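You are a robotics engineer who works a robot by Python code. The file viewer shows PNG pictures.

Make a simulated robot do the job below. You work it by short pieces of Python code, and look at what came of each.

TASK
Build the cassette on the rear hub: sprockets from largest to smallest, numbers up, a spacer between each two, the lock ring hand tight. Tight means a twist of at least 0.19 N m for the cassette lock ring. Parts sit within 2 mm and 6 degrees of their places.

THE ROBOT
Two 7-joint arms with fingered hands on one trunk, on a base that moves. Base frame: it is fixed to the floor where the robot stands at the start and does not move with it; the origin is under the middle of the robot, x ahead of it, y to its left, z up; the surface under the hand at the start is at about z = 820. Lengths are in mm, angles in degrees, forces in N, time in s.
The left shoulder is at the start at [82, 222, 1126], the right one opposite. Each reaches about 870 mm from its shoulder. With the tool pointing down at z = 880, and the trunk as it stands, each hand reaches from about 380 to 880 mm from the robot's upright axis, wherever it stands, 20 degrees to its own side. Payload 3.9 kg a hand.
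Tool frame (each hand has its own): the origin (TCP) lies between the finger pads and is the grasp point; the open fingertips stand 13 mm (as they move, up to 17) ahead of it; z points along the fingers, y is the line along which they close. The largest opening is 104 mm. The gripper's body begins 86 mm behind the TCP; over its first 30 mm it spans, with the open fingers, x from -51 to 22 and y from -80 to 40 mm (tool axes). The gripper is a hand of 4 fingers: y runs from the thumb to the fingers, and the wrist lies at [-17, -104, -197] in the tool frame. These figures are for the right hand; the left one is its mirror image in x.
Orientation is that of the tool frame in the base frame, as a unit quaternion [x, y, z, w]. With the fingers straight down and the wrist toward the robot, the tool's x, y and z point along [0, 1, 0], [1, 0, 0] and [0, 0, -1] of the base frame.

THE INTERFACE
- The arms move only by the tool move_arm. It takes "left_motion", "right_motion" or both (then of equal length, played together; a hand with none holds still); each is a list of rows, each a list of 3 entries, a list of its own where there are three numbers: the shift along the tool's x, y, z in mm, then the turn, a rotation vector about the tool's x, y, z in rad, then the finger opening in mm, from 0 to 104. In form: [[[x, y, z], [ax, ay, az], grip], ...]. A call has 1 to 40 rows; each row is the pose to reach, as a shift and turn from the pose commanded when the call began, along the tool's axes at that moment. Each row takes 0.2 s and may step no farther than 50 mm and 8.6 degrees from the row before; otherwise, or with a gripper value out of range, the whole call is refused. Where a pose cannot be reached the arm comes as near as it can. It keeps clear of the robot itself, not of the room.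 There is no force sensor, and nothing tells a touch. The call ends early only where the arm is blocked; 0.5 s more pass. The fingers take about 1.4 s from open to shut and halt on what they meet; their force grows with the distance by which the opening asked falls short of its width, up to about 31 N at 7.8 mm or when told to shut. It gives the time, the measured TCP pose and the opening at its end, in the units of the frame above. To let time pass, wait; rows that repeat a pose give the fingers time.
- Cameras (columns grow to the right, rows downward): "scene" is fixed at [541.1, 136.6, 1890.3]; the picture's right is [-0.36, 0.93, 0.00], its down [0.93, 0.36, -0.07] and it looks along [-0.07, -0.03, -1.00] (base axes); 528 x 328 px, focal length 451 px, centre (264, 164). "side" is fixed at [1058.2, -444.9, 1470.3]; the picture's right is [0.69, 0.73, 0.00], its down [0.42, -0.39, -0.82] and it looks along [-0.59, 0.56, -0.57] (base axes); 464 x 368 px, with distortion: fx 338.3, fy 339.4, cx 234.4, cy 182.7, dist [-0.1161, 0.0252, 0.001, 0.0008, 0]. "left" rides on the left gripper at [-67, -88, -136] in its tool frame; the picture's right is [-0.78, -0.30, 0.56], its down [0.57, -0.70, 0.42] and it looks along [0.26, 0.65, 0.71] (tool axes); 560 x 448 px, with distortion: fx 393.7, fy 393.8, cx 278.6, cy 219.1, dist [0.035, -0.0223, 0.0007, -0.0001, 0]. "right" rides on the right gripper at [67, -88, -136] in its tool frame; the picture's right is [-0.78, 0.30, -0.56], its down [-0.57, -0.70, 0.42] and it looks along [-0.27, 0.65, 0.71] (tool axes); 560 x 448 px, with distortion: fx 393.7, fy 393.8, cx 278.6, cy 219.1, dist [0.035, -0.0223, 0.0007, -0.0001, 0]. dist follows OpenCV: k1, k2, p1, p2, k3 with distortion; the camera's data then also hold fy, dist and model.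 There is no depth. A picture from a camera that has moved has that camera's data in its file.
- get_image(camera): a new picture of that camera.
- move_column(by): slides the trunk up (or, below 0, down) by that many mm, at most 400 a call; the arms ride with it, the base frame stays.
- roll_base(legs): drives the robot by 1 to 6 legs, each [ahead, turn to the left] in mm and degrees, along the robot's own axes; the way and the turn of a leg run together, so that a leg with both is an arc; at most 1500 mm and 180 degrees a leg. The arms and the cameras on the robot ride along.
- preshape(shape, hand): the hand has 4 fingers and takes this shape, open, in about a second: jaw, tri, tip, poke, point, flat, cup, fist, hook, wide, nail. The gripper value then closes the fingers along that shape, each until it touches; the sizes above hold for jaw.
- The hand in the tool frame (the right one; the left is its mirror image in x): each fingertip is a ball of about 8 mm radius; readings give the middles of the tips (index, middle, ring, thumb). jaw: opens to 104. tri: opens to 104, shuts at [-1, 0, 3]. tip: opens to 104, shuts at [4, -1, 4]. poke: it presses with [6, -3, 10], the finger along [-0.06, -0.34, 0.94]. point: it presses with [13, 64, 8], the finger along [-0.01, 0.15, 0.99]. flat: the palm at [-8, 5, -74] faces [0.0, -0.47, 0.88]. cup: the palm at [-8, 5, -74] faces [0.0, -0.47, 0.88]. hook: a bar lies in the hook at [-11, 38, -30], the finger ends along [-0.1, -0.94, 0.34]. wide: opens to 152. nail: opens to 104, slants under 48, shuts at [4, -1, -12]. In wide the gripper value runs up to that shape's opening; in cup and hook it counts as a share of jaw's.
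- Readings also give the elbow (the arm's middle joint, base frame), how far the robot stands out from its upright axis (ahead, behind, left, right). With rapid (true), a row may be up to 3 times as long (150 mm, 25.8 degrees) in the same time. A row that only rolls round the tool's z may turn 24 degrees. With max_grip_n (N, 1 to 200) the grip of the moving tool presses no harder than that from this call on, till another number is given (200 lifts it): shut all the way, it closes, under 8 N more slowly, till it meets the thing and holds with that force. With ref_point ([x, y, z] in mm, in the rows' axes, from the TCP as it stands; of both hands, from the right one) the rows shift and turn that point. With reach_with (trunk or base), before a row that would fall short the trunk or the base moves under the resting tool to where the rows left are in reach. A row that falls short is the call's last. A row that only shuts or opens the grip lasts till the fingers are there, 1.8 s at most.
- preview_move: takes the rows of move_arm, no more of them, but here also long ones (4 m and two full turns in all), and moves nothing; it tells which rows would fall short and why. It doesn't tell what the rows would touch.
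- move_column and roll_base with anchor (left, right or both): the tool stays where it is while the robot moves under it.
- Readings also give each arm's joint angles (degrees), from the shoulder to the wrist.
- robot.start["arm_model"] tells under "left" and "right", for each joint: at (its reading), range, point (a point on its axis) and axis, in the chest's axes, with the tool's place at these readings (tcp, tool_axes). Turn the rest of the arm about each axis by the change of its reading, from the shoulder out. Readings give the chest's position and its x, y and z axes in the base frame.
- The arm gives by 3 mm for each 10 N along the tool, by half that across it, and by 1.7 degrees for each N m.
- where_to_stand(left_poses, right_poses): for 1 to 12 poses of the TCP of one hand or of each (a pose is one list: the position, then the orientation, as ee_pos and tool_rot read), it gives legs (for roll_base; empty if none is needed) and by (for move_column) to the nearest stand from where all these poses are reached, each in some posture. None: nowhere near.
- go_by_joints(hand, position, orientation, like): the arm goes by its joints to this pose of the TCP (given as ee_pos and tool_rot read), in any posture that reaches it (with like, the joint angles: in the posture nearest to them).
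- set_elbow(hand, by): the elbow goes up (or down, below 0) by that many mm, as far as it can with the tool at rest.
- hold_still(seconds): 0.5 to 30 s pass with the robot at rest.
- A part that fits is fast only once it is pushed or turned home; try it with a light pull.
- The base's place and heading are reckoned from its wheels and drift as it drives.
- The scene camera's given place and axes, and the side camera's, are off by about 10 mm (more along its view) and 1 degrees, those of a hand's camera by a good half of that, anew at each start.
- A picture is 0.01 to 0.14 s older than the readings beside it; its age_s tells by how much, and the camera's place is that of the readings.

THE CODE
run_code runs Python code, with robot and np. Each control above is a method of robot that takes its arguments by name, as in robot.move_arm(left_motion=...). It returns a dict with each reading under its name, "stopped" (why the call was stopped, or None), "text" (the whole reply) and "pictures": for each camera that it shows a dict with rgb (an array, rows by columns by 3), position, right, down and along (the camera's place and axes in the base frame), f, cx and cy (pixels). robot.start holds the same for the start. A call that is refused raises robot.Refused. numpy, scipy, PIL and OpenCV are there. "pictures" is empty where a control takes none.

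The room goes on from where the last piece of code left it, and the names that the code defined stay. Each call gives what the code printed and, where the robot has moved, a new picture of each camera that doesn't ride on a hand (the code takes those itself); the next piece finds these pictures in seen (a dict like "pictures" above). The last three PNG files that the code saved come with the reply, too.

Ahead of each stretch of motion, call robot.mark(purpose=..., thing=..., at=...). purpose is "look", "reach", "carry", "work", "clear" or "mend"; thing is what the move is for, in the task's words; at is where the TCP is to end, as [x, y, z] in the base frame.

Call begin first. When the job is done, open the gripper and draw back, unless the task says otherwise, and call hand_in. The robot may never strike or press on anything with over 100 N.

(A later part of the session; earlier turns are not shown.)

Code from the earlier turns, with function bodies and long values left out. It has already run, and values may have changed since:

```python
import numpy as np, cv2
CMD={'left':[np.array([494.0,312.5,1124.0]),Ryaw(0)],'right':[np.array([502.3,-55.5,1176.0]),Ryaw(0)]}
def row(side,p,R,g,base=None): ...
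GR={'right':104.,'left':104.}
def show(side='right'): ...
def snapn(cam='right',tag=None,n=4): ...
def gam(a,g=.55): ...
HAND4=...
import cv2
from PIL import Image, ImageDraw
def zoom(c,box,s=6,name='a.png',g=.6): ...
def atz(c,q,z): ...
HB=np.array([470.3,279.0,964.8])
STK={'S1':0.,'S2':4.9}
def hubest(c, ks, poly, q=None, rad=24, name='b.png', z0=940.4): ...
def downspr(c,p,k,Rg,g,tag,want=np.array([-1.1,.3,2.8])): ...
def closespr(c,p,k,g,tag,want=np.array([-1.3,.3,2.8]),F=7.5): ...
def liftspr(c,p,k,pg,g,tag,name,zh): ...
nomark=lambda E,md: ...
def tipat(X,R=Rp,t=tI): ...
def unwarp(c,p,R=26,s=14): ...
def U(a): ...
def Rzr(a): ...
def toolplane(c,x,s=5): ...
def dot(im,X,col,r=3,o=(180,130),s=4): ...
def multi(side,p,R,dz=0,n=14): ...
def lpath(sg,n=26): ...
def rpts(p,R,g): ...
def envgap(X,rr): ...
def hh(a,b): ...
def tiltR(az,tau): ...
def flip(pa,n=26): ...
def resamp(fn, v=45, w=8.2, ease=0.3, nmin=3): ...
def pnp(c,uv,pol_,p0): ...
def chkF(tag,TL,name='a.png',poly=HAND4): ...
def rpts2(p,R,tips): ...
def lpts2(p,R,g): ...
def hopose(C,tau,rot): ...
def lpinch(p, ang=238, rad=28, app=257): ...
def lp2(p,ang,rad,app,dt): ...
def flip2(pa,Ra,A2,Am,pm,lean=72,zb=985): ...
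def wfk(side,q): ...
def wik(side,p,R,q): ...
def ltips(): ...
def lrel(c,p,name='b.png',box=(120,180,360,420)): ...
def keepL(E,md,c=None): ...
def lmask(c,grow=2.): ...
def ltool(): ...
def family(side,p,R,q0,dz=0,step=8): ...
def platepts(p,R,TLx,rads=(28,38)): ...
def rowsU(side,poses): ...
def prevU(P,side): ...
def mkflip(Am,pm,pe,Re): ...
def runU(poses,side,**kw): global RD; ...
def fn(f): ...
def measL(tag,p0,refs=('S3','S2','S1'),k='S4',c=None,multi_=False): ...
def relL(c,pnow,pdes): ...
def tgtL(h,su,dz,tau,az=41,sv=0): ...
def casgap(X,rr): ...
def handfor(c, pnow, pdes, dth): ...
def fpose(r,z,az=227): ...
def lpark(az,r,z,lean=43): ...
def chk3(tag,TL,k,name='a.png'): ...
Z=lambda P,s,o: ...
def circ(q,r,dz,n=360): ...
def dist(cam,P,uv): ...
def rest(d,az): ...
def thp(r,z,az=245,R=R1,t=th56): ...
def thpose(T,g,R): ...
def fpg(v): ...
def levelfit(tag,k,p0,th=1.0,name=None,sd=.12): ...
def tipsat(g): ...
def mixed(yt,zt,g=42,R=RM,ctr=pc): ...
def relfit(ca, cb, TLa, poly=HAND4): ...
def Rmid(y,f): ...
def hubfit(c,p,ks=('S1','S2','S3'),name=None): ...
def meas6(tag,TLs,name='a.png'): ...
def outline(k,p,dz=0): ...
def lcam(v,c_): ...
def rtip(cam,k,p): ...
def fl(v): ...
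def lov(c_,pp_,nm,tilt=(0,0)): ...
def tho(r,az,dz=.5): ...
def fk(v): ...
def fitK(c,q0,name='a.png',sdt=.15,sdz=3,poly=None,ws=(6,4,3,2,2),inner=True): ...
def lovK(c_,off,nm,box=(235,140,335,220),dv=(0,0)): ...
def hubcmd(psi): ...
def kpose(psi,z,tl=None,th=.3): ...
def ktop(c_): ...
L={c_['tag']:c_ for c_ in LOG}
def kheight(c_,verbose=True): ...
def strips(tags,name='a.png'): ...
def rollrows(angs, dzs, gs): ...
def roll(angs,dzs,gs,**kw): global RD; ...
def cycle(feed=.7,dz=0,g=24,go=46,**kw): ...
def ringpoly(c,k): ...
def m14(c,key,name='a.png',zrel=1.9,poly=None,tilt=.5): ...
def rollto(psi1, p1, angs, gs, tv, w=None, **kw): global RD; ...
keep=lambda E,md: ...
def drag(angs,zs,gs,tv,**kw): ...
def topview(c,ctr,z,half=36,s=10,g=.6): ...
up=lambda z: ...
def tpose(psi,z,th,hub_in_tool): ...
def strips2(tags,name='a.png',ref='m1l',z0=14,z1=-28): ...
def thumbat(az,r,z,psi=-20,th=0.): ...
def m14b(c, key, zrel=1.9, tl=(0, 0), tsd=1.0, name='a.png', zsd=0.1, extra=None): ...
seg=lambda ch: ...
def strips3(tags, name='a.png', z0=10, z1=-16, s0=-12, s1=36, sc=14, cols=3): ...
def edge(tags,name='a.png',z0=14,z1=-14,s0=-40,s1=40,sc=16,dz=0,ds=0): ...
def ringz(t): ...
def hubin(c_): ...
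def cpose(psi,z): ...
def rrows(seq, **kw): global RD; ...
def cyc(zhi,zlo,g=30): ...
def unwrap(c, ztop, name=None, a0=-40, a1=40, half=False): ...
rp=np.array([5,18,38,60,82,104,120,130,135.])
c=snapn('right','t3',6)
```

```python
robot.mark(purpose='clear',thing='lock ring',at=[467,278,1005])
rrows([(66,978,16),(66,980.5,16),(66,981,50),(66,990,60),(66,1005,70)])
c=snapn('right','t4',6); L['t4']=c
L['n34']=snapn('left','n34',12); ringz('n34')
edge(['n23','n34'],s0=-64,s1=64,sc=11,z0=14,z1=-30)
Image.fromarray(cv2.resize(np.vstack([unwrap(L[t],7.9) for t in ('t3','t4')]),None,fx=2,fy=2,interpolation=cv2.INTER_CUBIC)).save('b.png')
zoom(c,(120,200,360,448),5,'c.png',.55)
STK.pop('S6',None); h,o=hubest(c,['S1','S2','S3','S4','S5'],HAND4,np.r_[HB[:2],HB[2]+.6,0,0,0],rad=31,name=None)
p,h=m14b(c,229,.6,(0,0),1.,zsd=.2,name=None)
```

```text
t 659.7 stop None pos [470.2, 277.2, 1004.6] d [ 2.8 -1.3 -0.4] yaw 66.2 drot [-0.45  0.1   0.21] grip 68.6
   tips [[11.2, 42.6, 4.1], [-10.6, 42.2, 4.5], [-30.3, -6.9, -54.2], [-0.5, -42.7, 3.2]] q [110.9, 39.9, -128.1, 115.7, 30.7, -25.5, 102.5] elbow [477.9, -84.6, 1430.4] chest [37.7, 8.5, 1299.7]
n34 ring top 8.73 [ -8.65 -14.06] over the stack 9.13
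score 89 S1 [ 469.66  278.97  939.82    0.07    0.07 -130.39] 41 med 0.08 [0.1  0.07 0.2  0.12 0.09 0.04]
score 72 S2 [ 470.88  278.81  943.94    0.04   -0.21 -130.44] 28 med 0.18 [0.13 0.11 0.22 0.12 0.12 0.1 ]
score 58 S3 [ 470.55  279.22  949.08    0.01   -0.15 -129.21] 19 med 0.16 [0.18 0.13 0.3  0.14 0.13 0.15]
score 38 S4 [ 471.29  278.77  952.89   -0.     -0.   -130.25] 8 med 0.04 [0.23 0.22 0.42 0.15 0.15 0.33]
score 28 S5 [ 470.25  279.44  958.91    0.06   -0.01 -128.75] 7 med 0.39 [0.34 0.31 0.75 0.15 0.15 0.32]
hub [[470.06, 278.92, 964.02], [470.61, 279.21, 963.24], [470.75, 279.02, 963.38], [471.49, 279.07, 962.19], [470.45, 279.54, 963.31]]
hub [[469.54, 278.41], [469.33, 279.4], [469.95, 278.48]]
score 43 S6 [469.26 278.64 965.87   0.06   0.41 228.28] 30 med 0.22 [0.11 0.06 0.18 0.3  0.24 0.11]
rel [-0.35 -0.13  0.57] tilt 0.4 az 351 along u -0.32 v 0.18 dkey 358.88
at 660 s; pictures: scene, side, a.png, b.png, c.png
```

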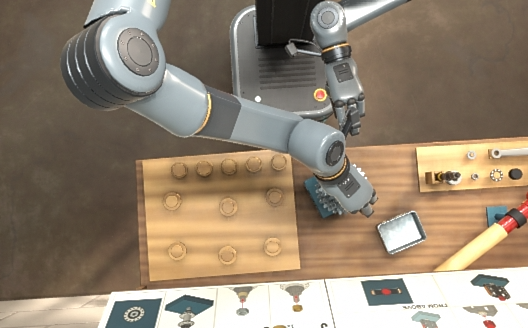

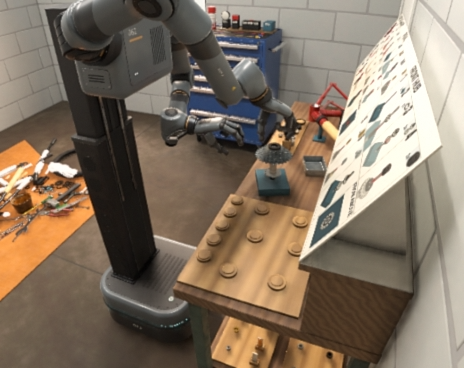

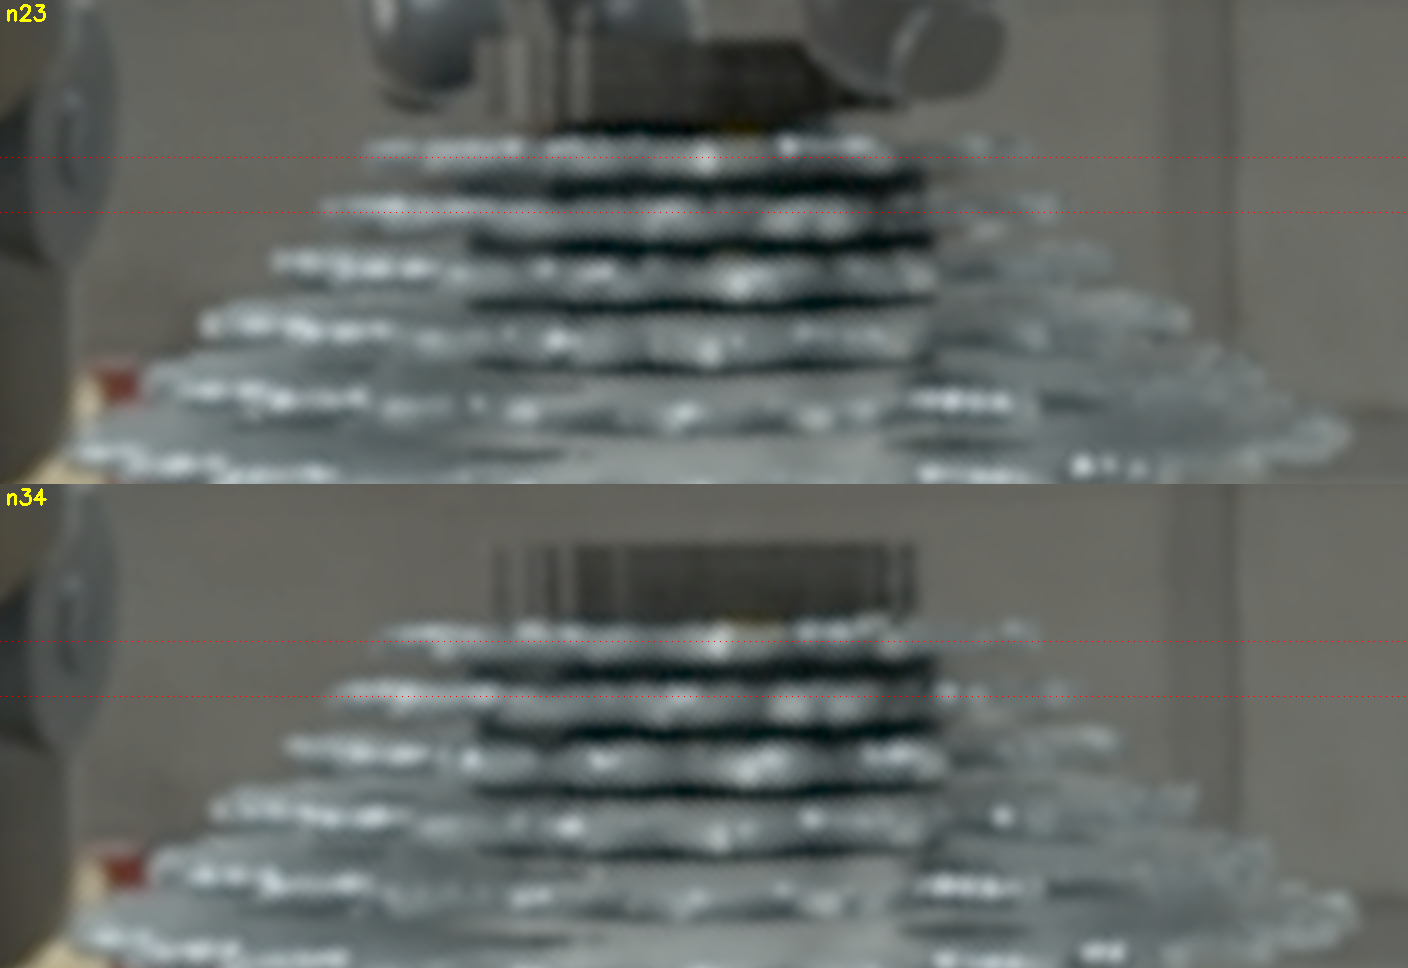

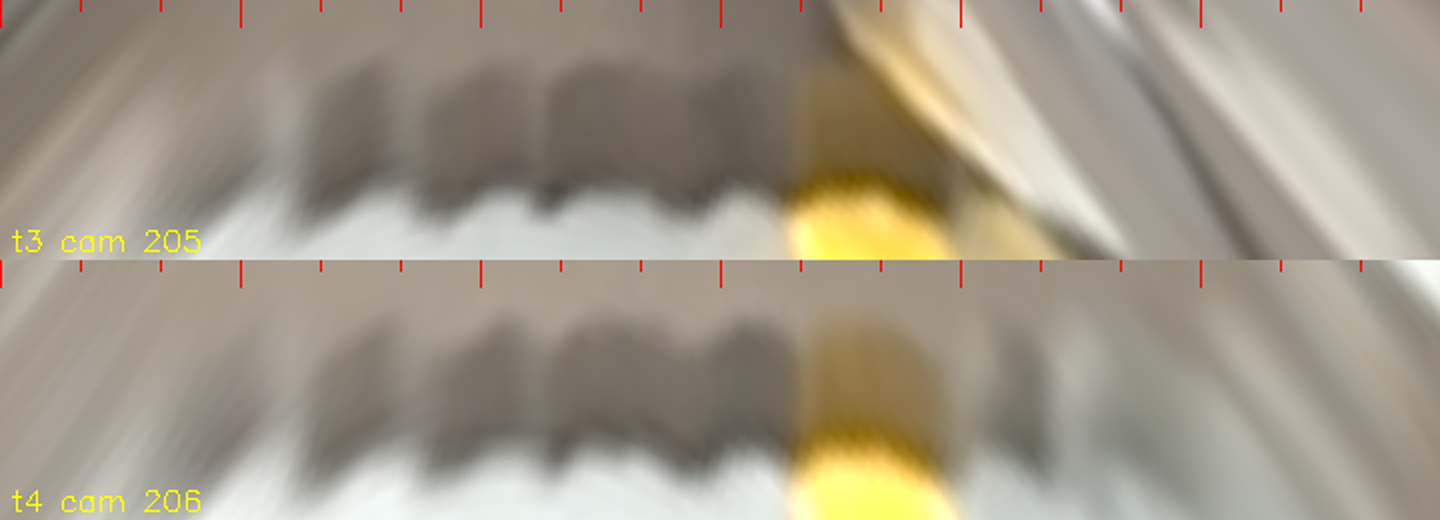

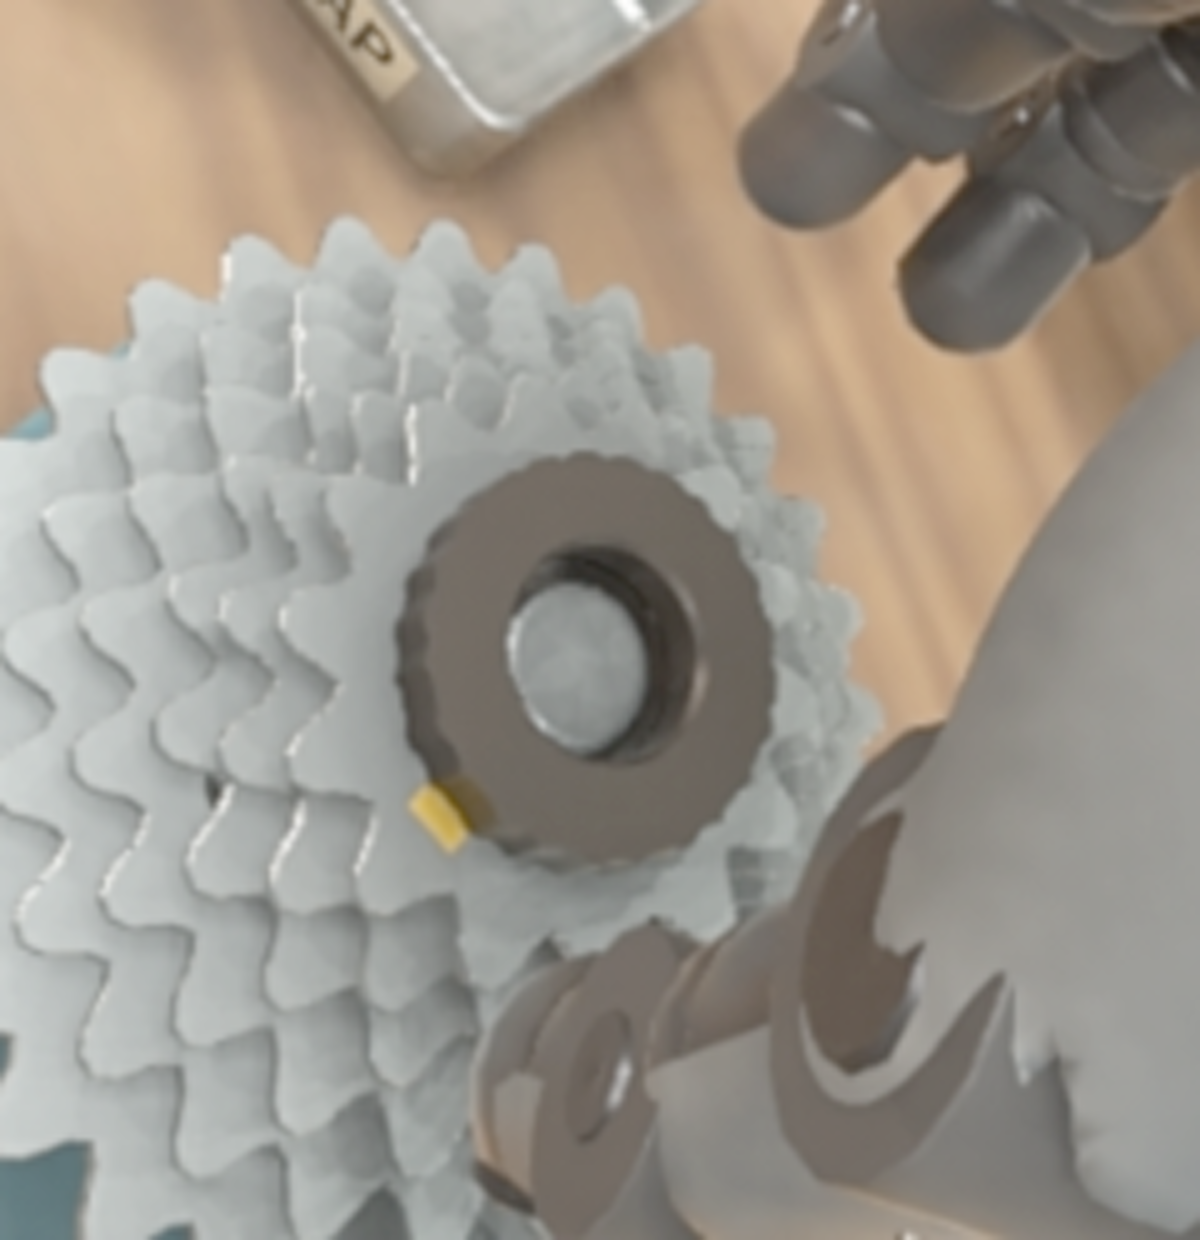

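```python
pr_,Rr=CMD['right']; pl_,Rl=CMD['left']
gr=np.array([470,225,1090.]); gl=pl_+45*U(218)
robot.mark(purpose='clear',thing='cassette',at=[float(x) for x in gr])
t=np.linspace(0,1,7)[1:]; s=t-np.sin(2*np.pi*t)/(2*np.pi)*.7
PR=[(pr_+(gr-pr_)*np.array([a**1.6,a**1.6,a]),Rr,70+20*a) for a in s]; PL=[(pl_+(gl-pl_)*a,Rl,50+30*a) for a in s]
rr_=[row('right',*x) for x in PR]; rl_=[row('left',*x) for x in PL]
pv=robot.preview_move(right_motion=rr_,left_motion=rl_); print(pv['text'])
if 'short' not in pv['text']:
    RD=robot.move_arm(right_motion=rr_,left_motion=rl_); CMD['right']=[gr,Rr]; CMD['left']=[gl,Rl]; GR['right']=90; GR['left']=80
    show('right'); show('left')
c=snapn('right','f1',4); cl=snapn('left','f2',6)
Image.fromarray(np.hstack([gam(c['rgb'],.6),gam(cl['rgb'],.6)])).save('a.png')
s0=robot.start['pictures']; s1={k:robot.get_image(camera=k)['pictures'][k]['rgb'] for k in ('scene','side')}
Image.fromarray(cv2.resize(np.vstack([s0['scene']['rgb'],s1['scene']]),None,fx=2,fy=2,interpolation=cv2.INTER_CUBIC)).save('b.png')
Image.fromarray(cv2.resize(np.hstack([s0['side']['rgb'],s1['side']]),None,fx=2,fy=2,interpolation=cv2.INTER_CUBIC)).save('c.png')
```

```text
every row is in reach
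left fingertips at the last pose, as now bent (base frame): [[326.0, 209.0, 952.0], [313.0, 225.0, 952.0], [247.0, 198.0, 968.0], [280.0, 186.0, 908.0]]
right fingertips at the last pose, as now bent (base frame): [[478.0, 269.0, 1085.0], [498.0, 259.0, 1085.0], [495.0, 207.0, 1144.0], [453.0, 185.0, 1087.0]]
t 661.5 stop None pos [471.4, 224.6, 1089.1] d [ 1.4 -0.4 -0.9] yaw 66.2 drot [-0.54  0.23  0.21] grip 89.4
   tips [[12.2, 52.4, 4.4], [-11.3, 52.4, 3.7], [-30.3, -6.9, -54.2], [-0.5, -54.0, 3.2]] q [125.8, 54.5, -132.0, 130.3, 44.3, -23.3, 90.1] elbow [446.9, -157.2, 1496.5] chest [38.8, 7.9, 1299.3]
t 661.5 stop None pos [299.0, 201.0, 933.6] d [ 0.4 -0.8  1.3] yaw 38.2 drot [-0.19  0.01  0.08] grip 79.8
   tips [[-10.6, 48.2, 3.8], [10.5, 47.1, 3.9], [30.4, -6.6, -53.7], [0.3, -48.6, 3.5]] q [-13.9, 33.2, -73.8, 113.4, -85.2, -83.5, 101.5] elbow [-112.7, 329.5, 1047.7] chest [38.8, 7.9, 1299.3]
at 662 s; pictures: scene, side, a.png, b.png, c.png
```

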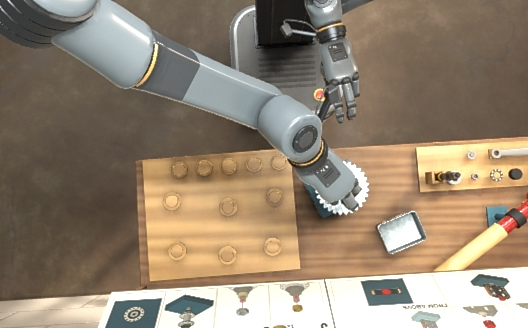

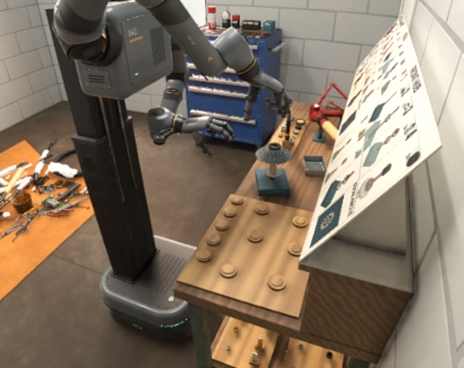

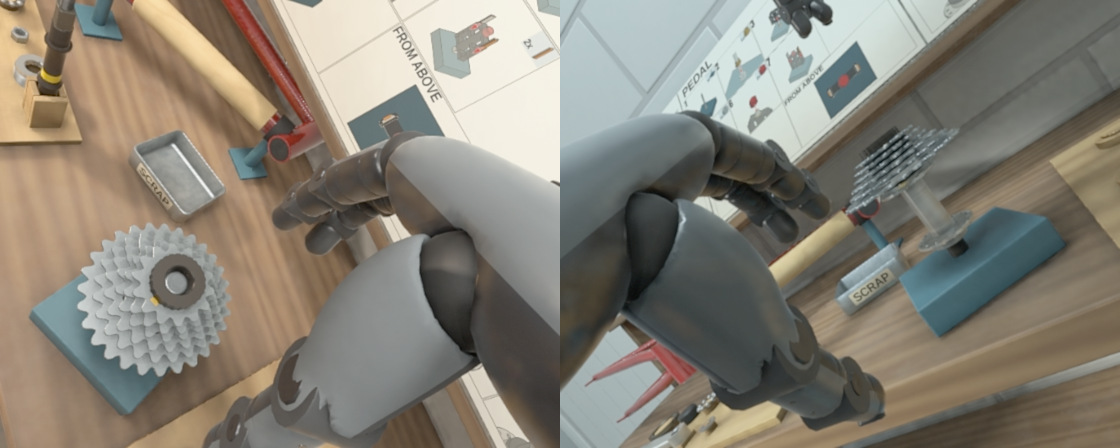

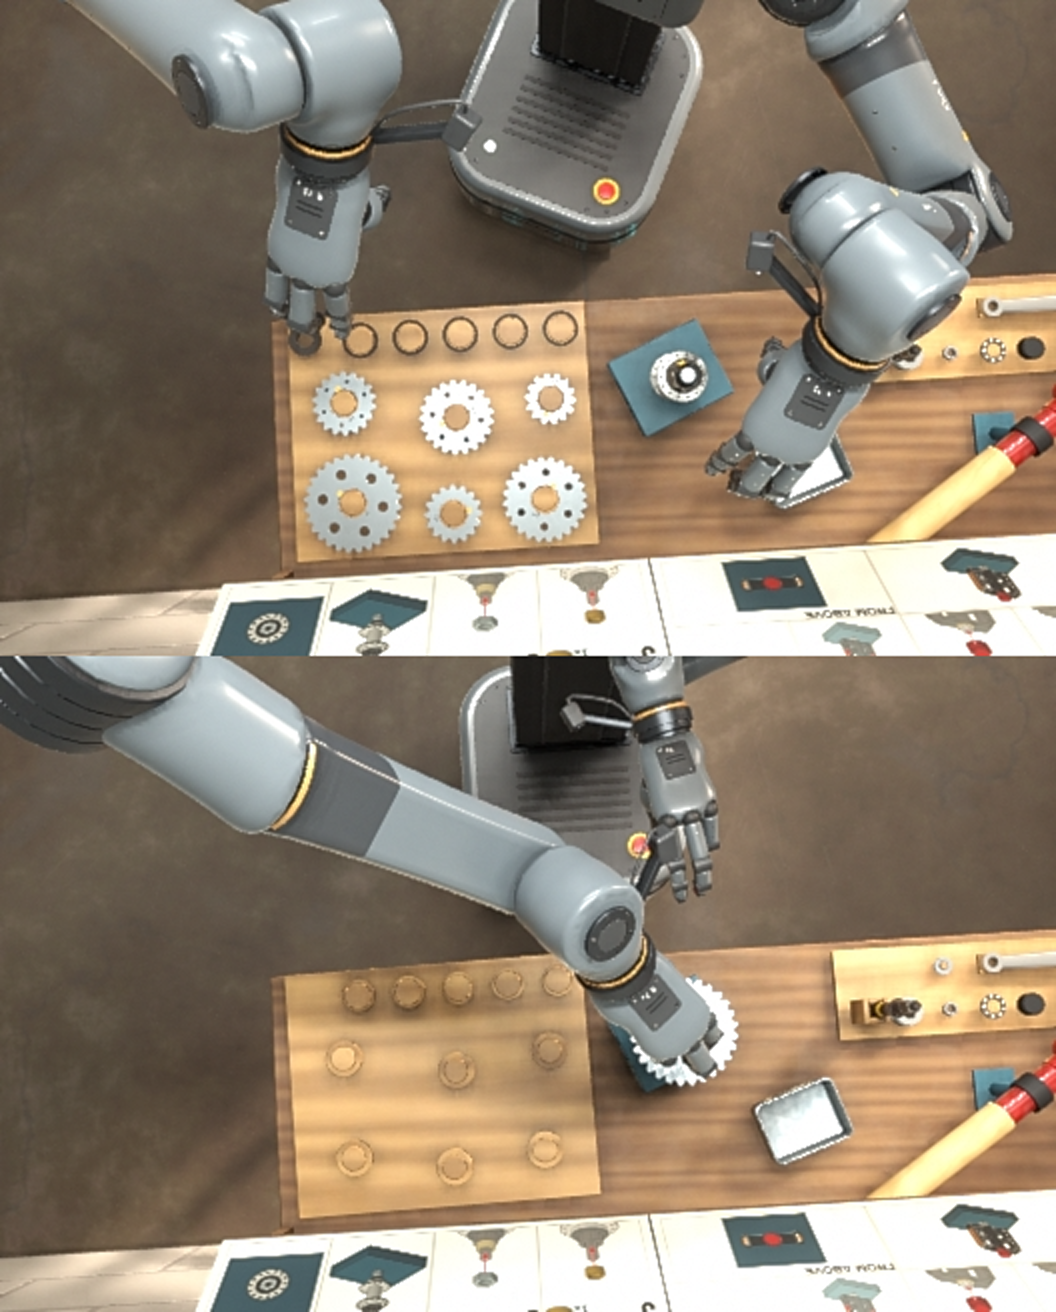

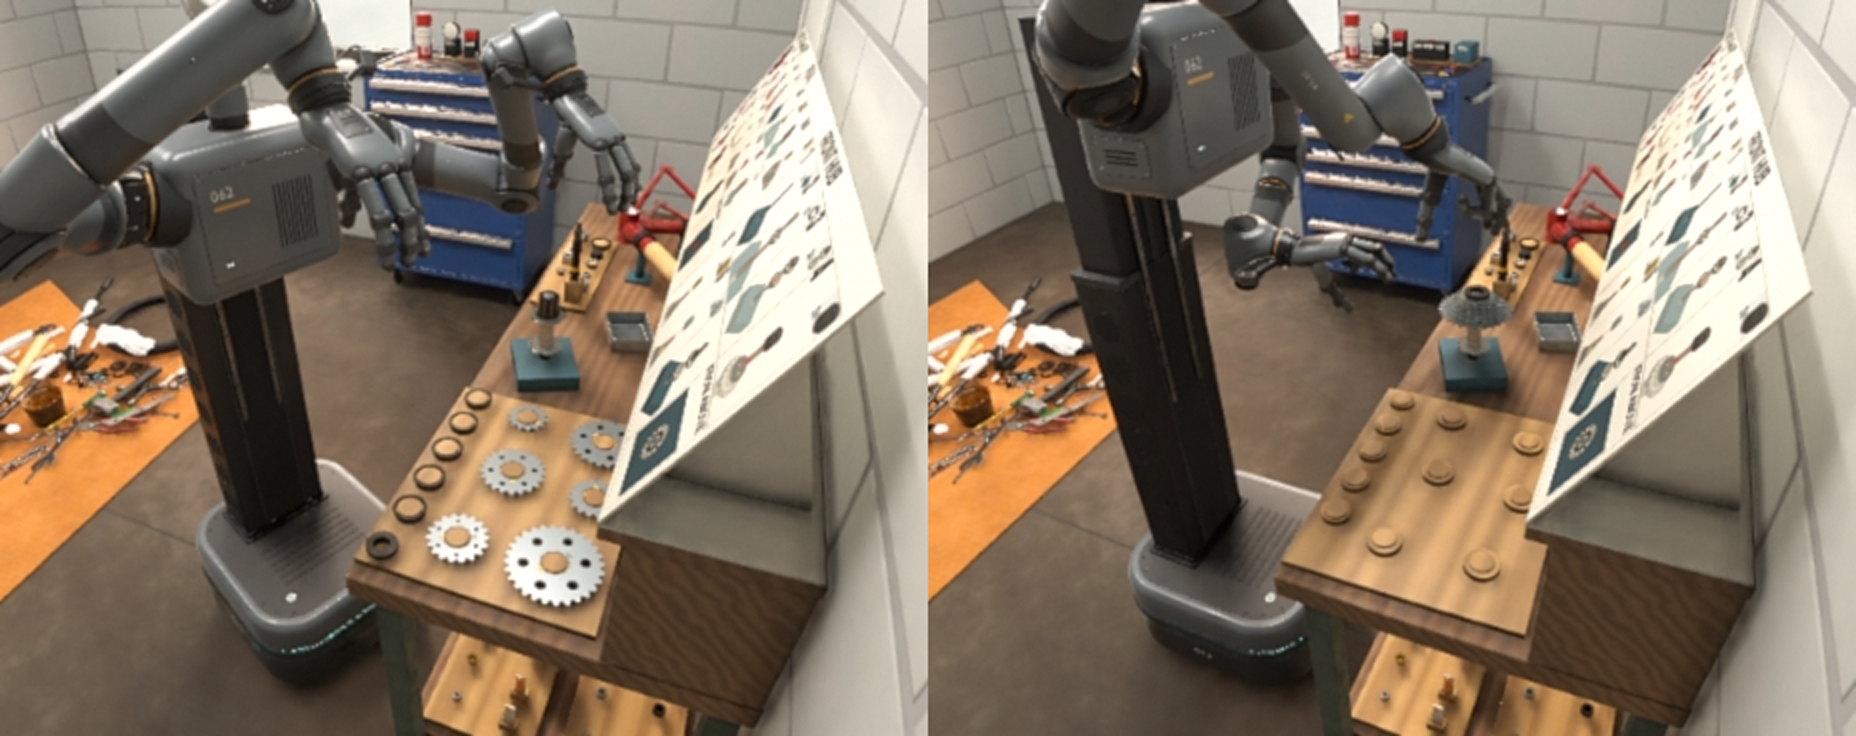

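```python
from PIL import Image
for c in ["scene","side","right"]:
    r=robot.get_image(camera=c)
    im=Image.fromarray(np.asarray(r["pictures"][c]["rgb"]).astype(np.uint8))
    im=im.resize((im.width*2,im.height*2),Image.LANCZOS)
    im.save(f"final_{c}.png")
print(r["text"][:1200])
```

```text
taken
at 662 s; pictures: final_scene.png, final_side.png, final_right.png
```

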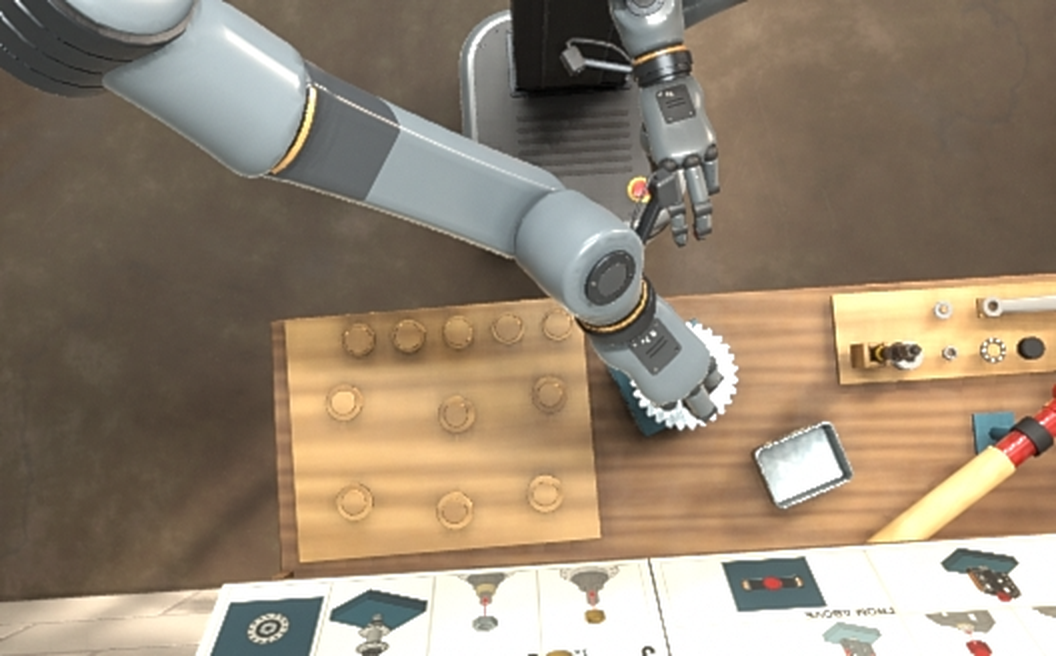

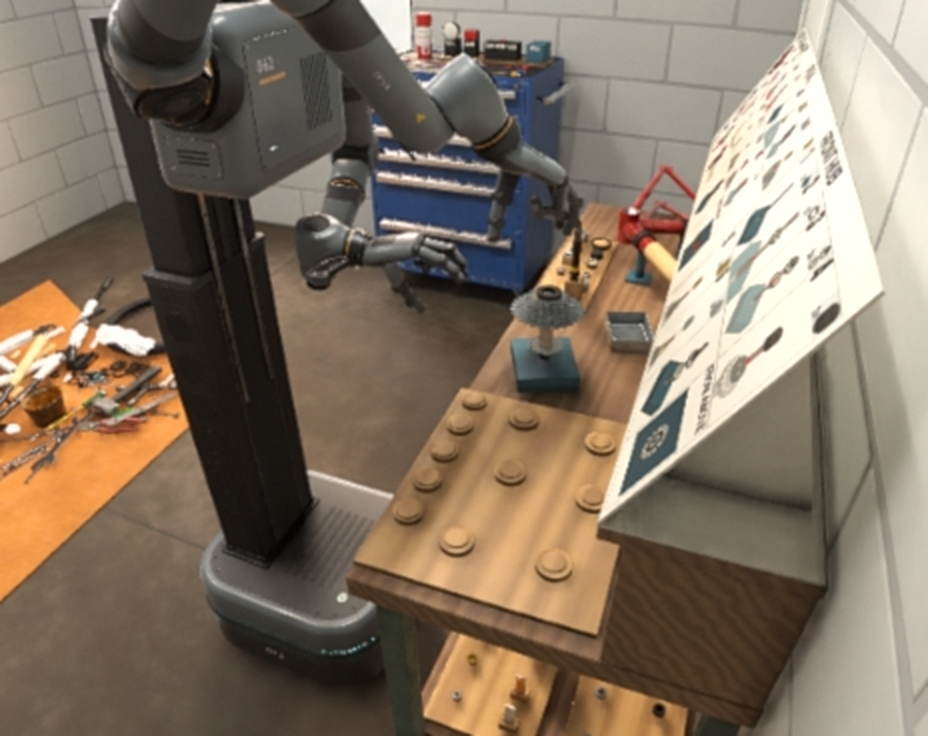

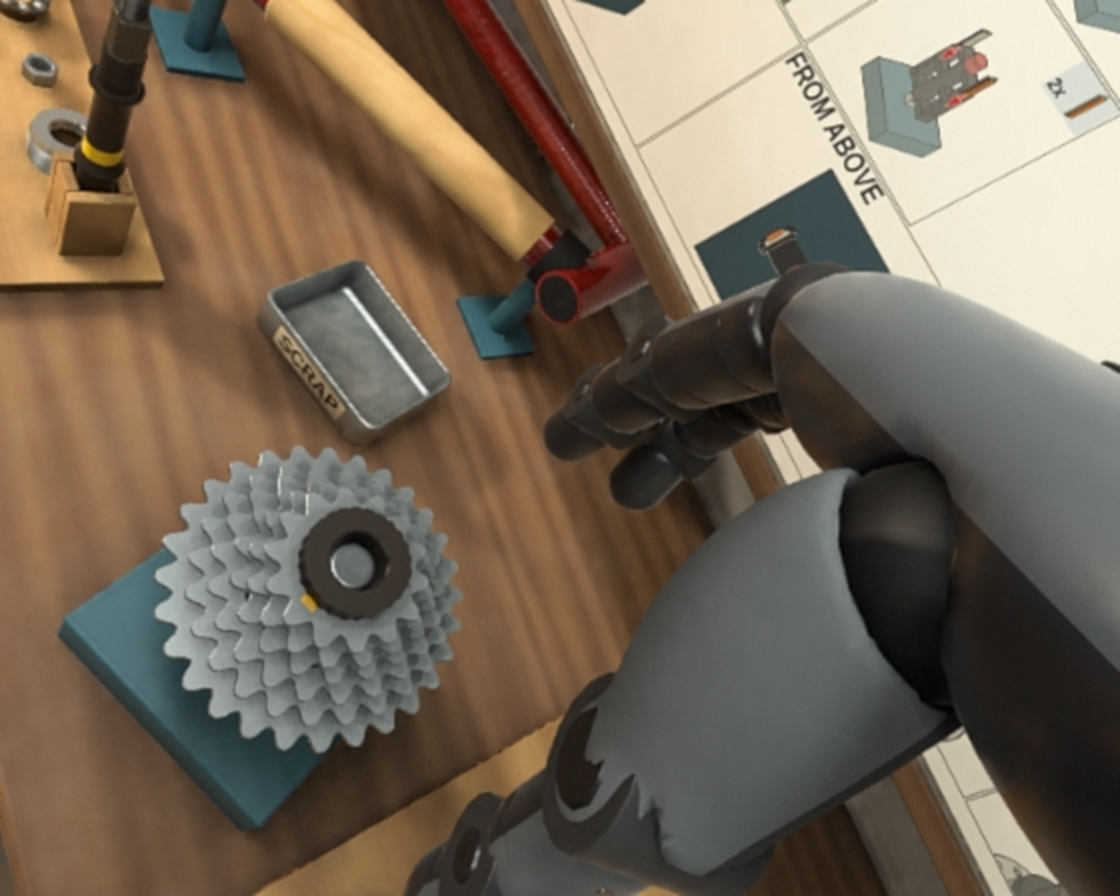

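Request:
hand_in()

```text
Handed in.
```

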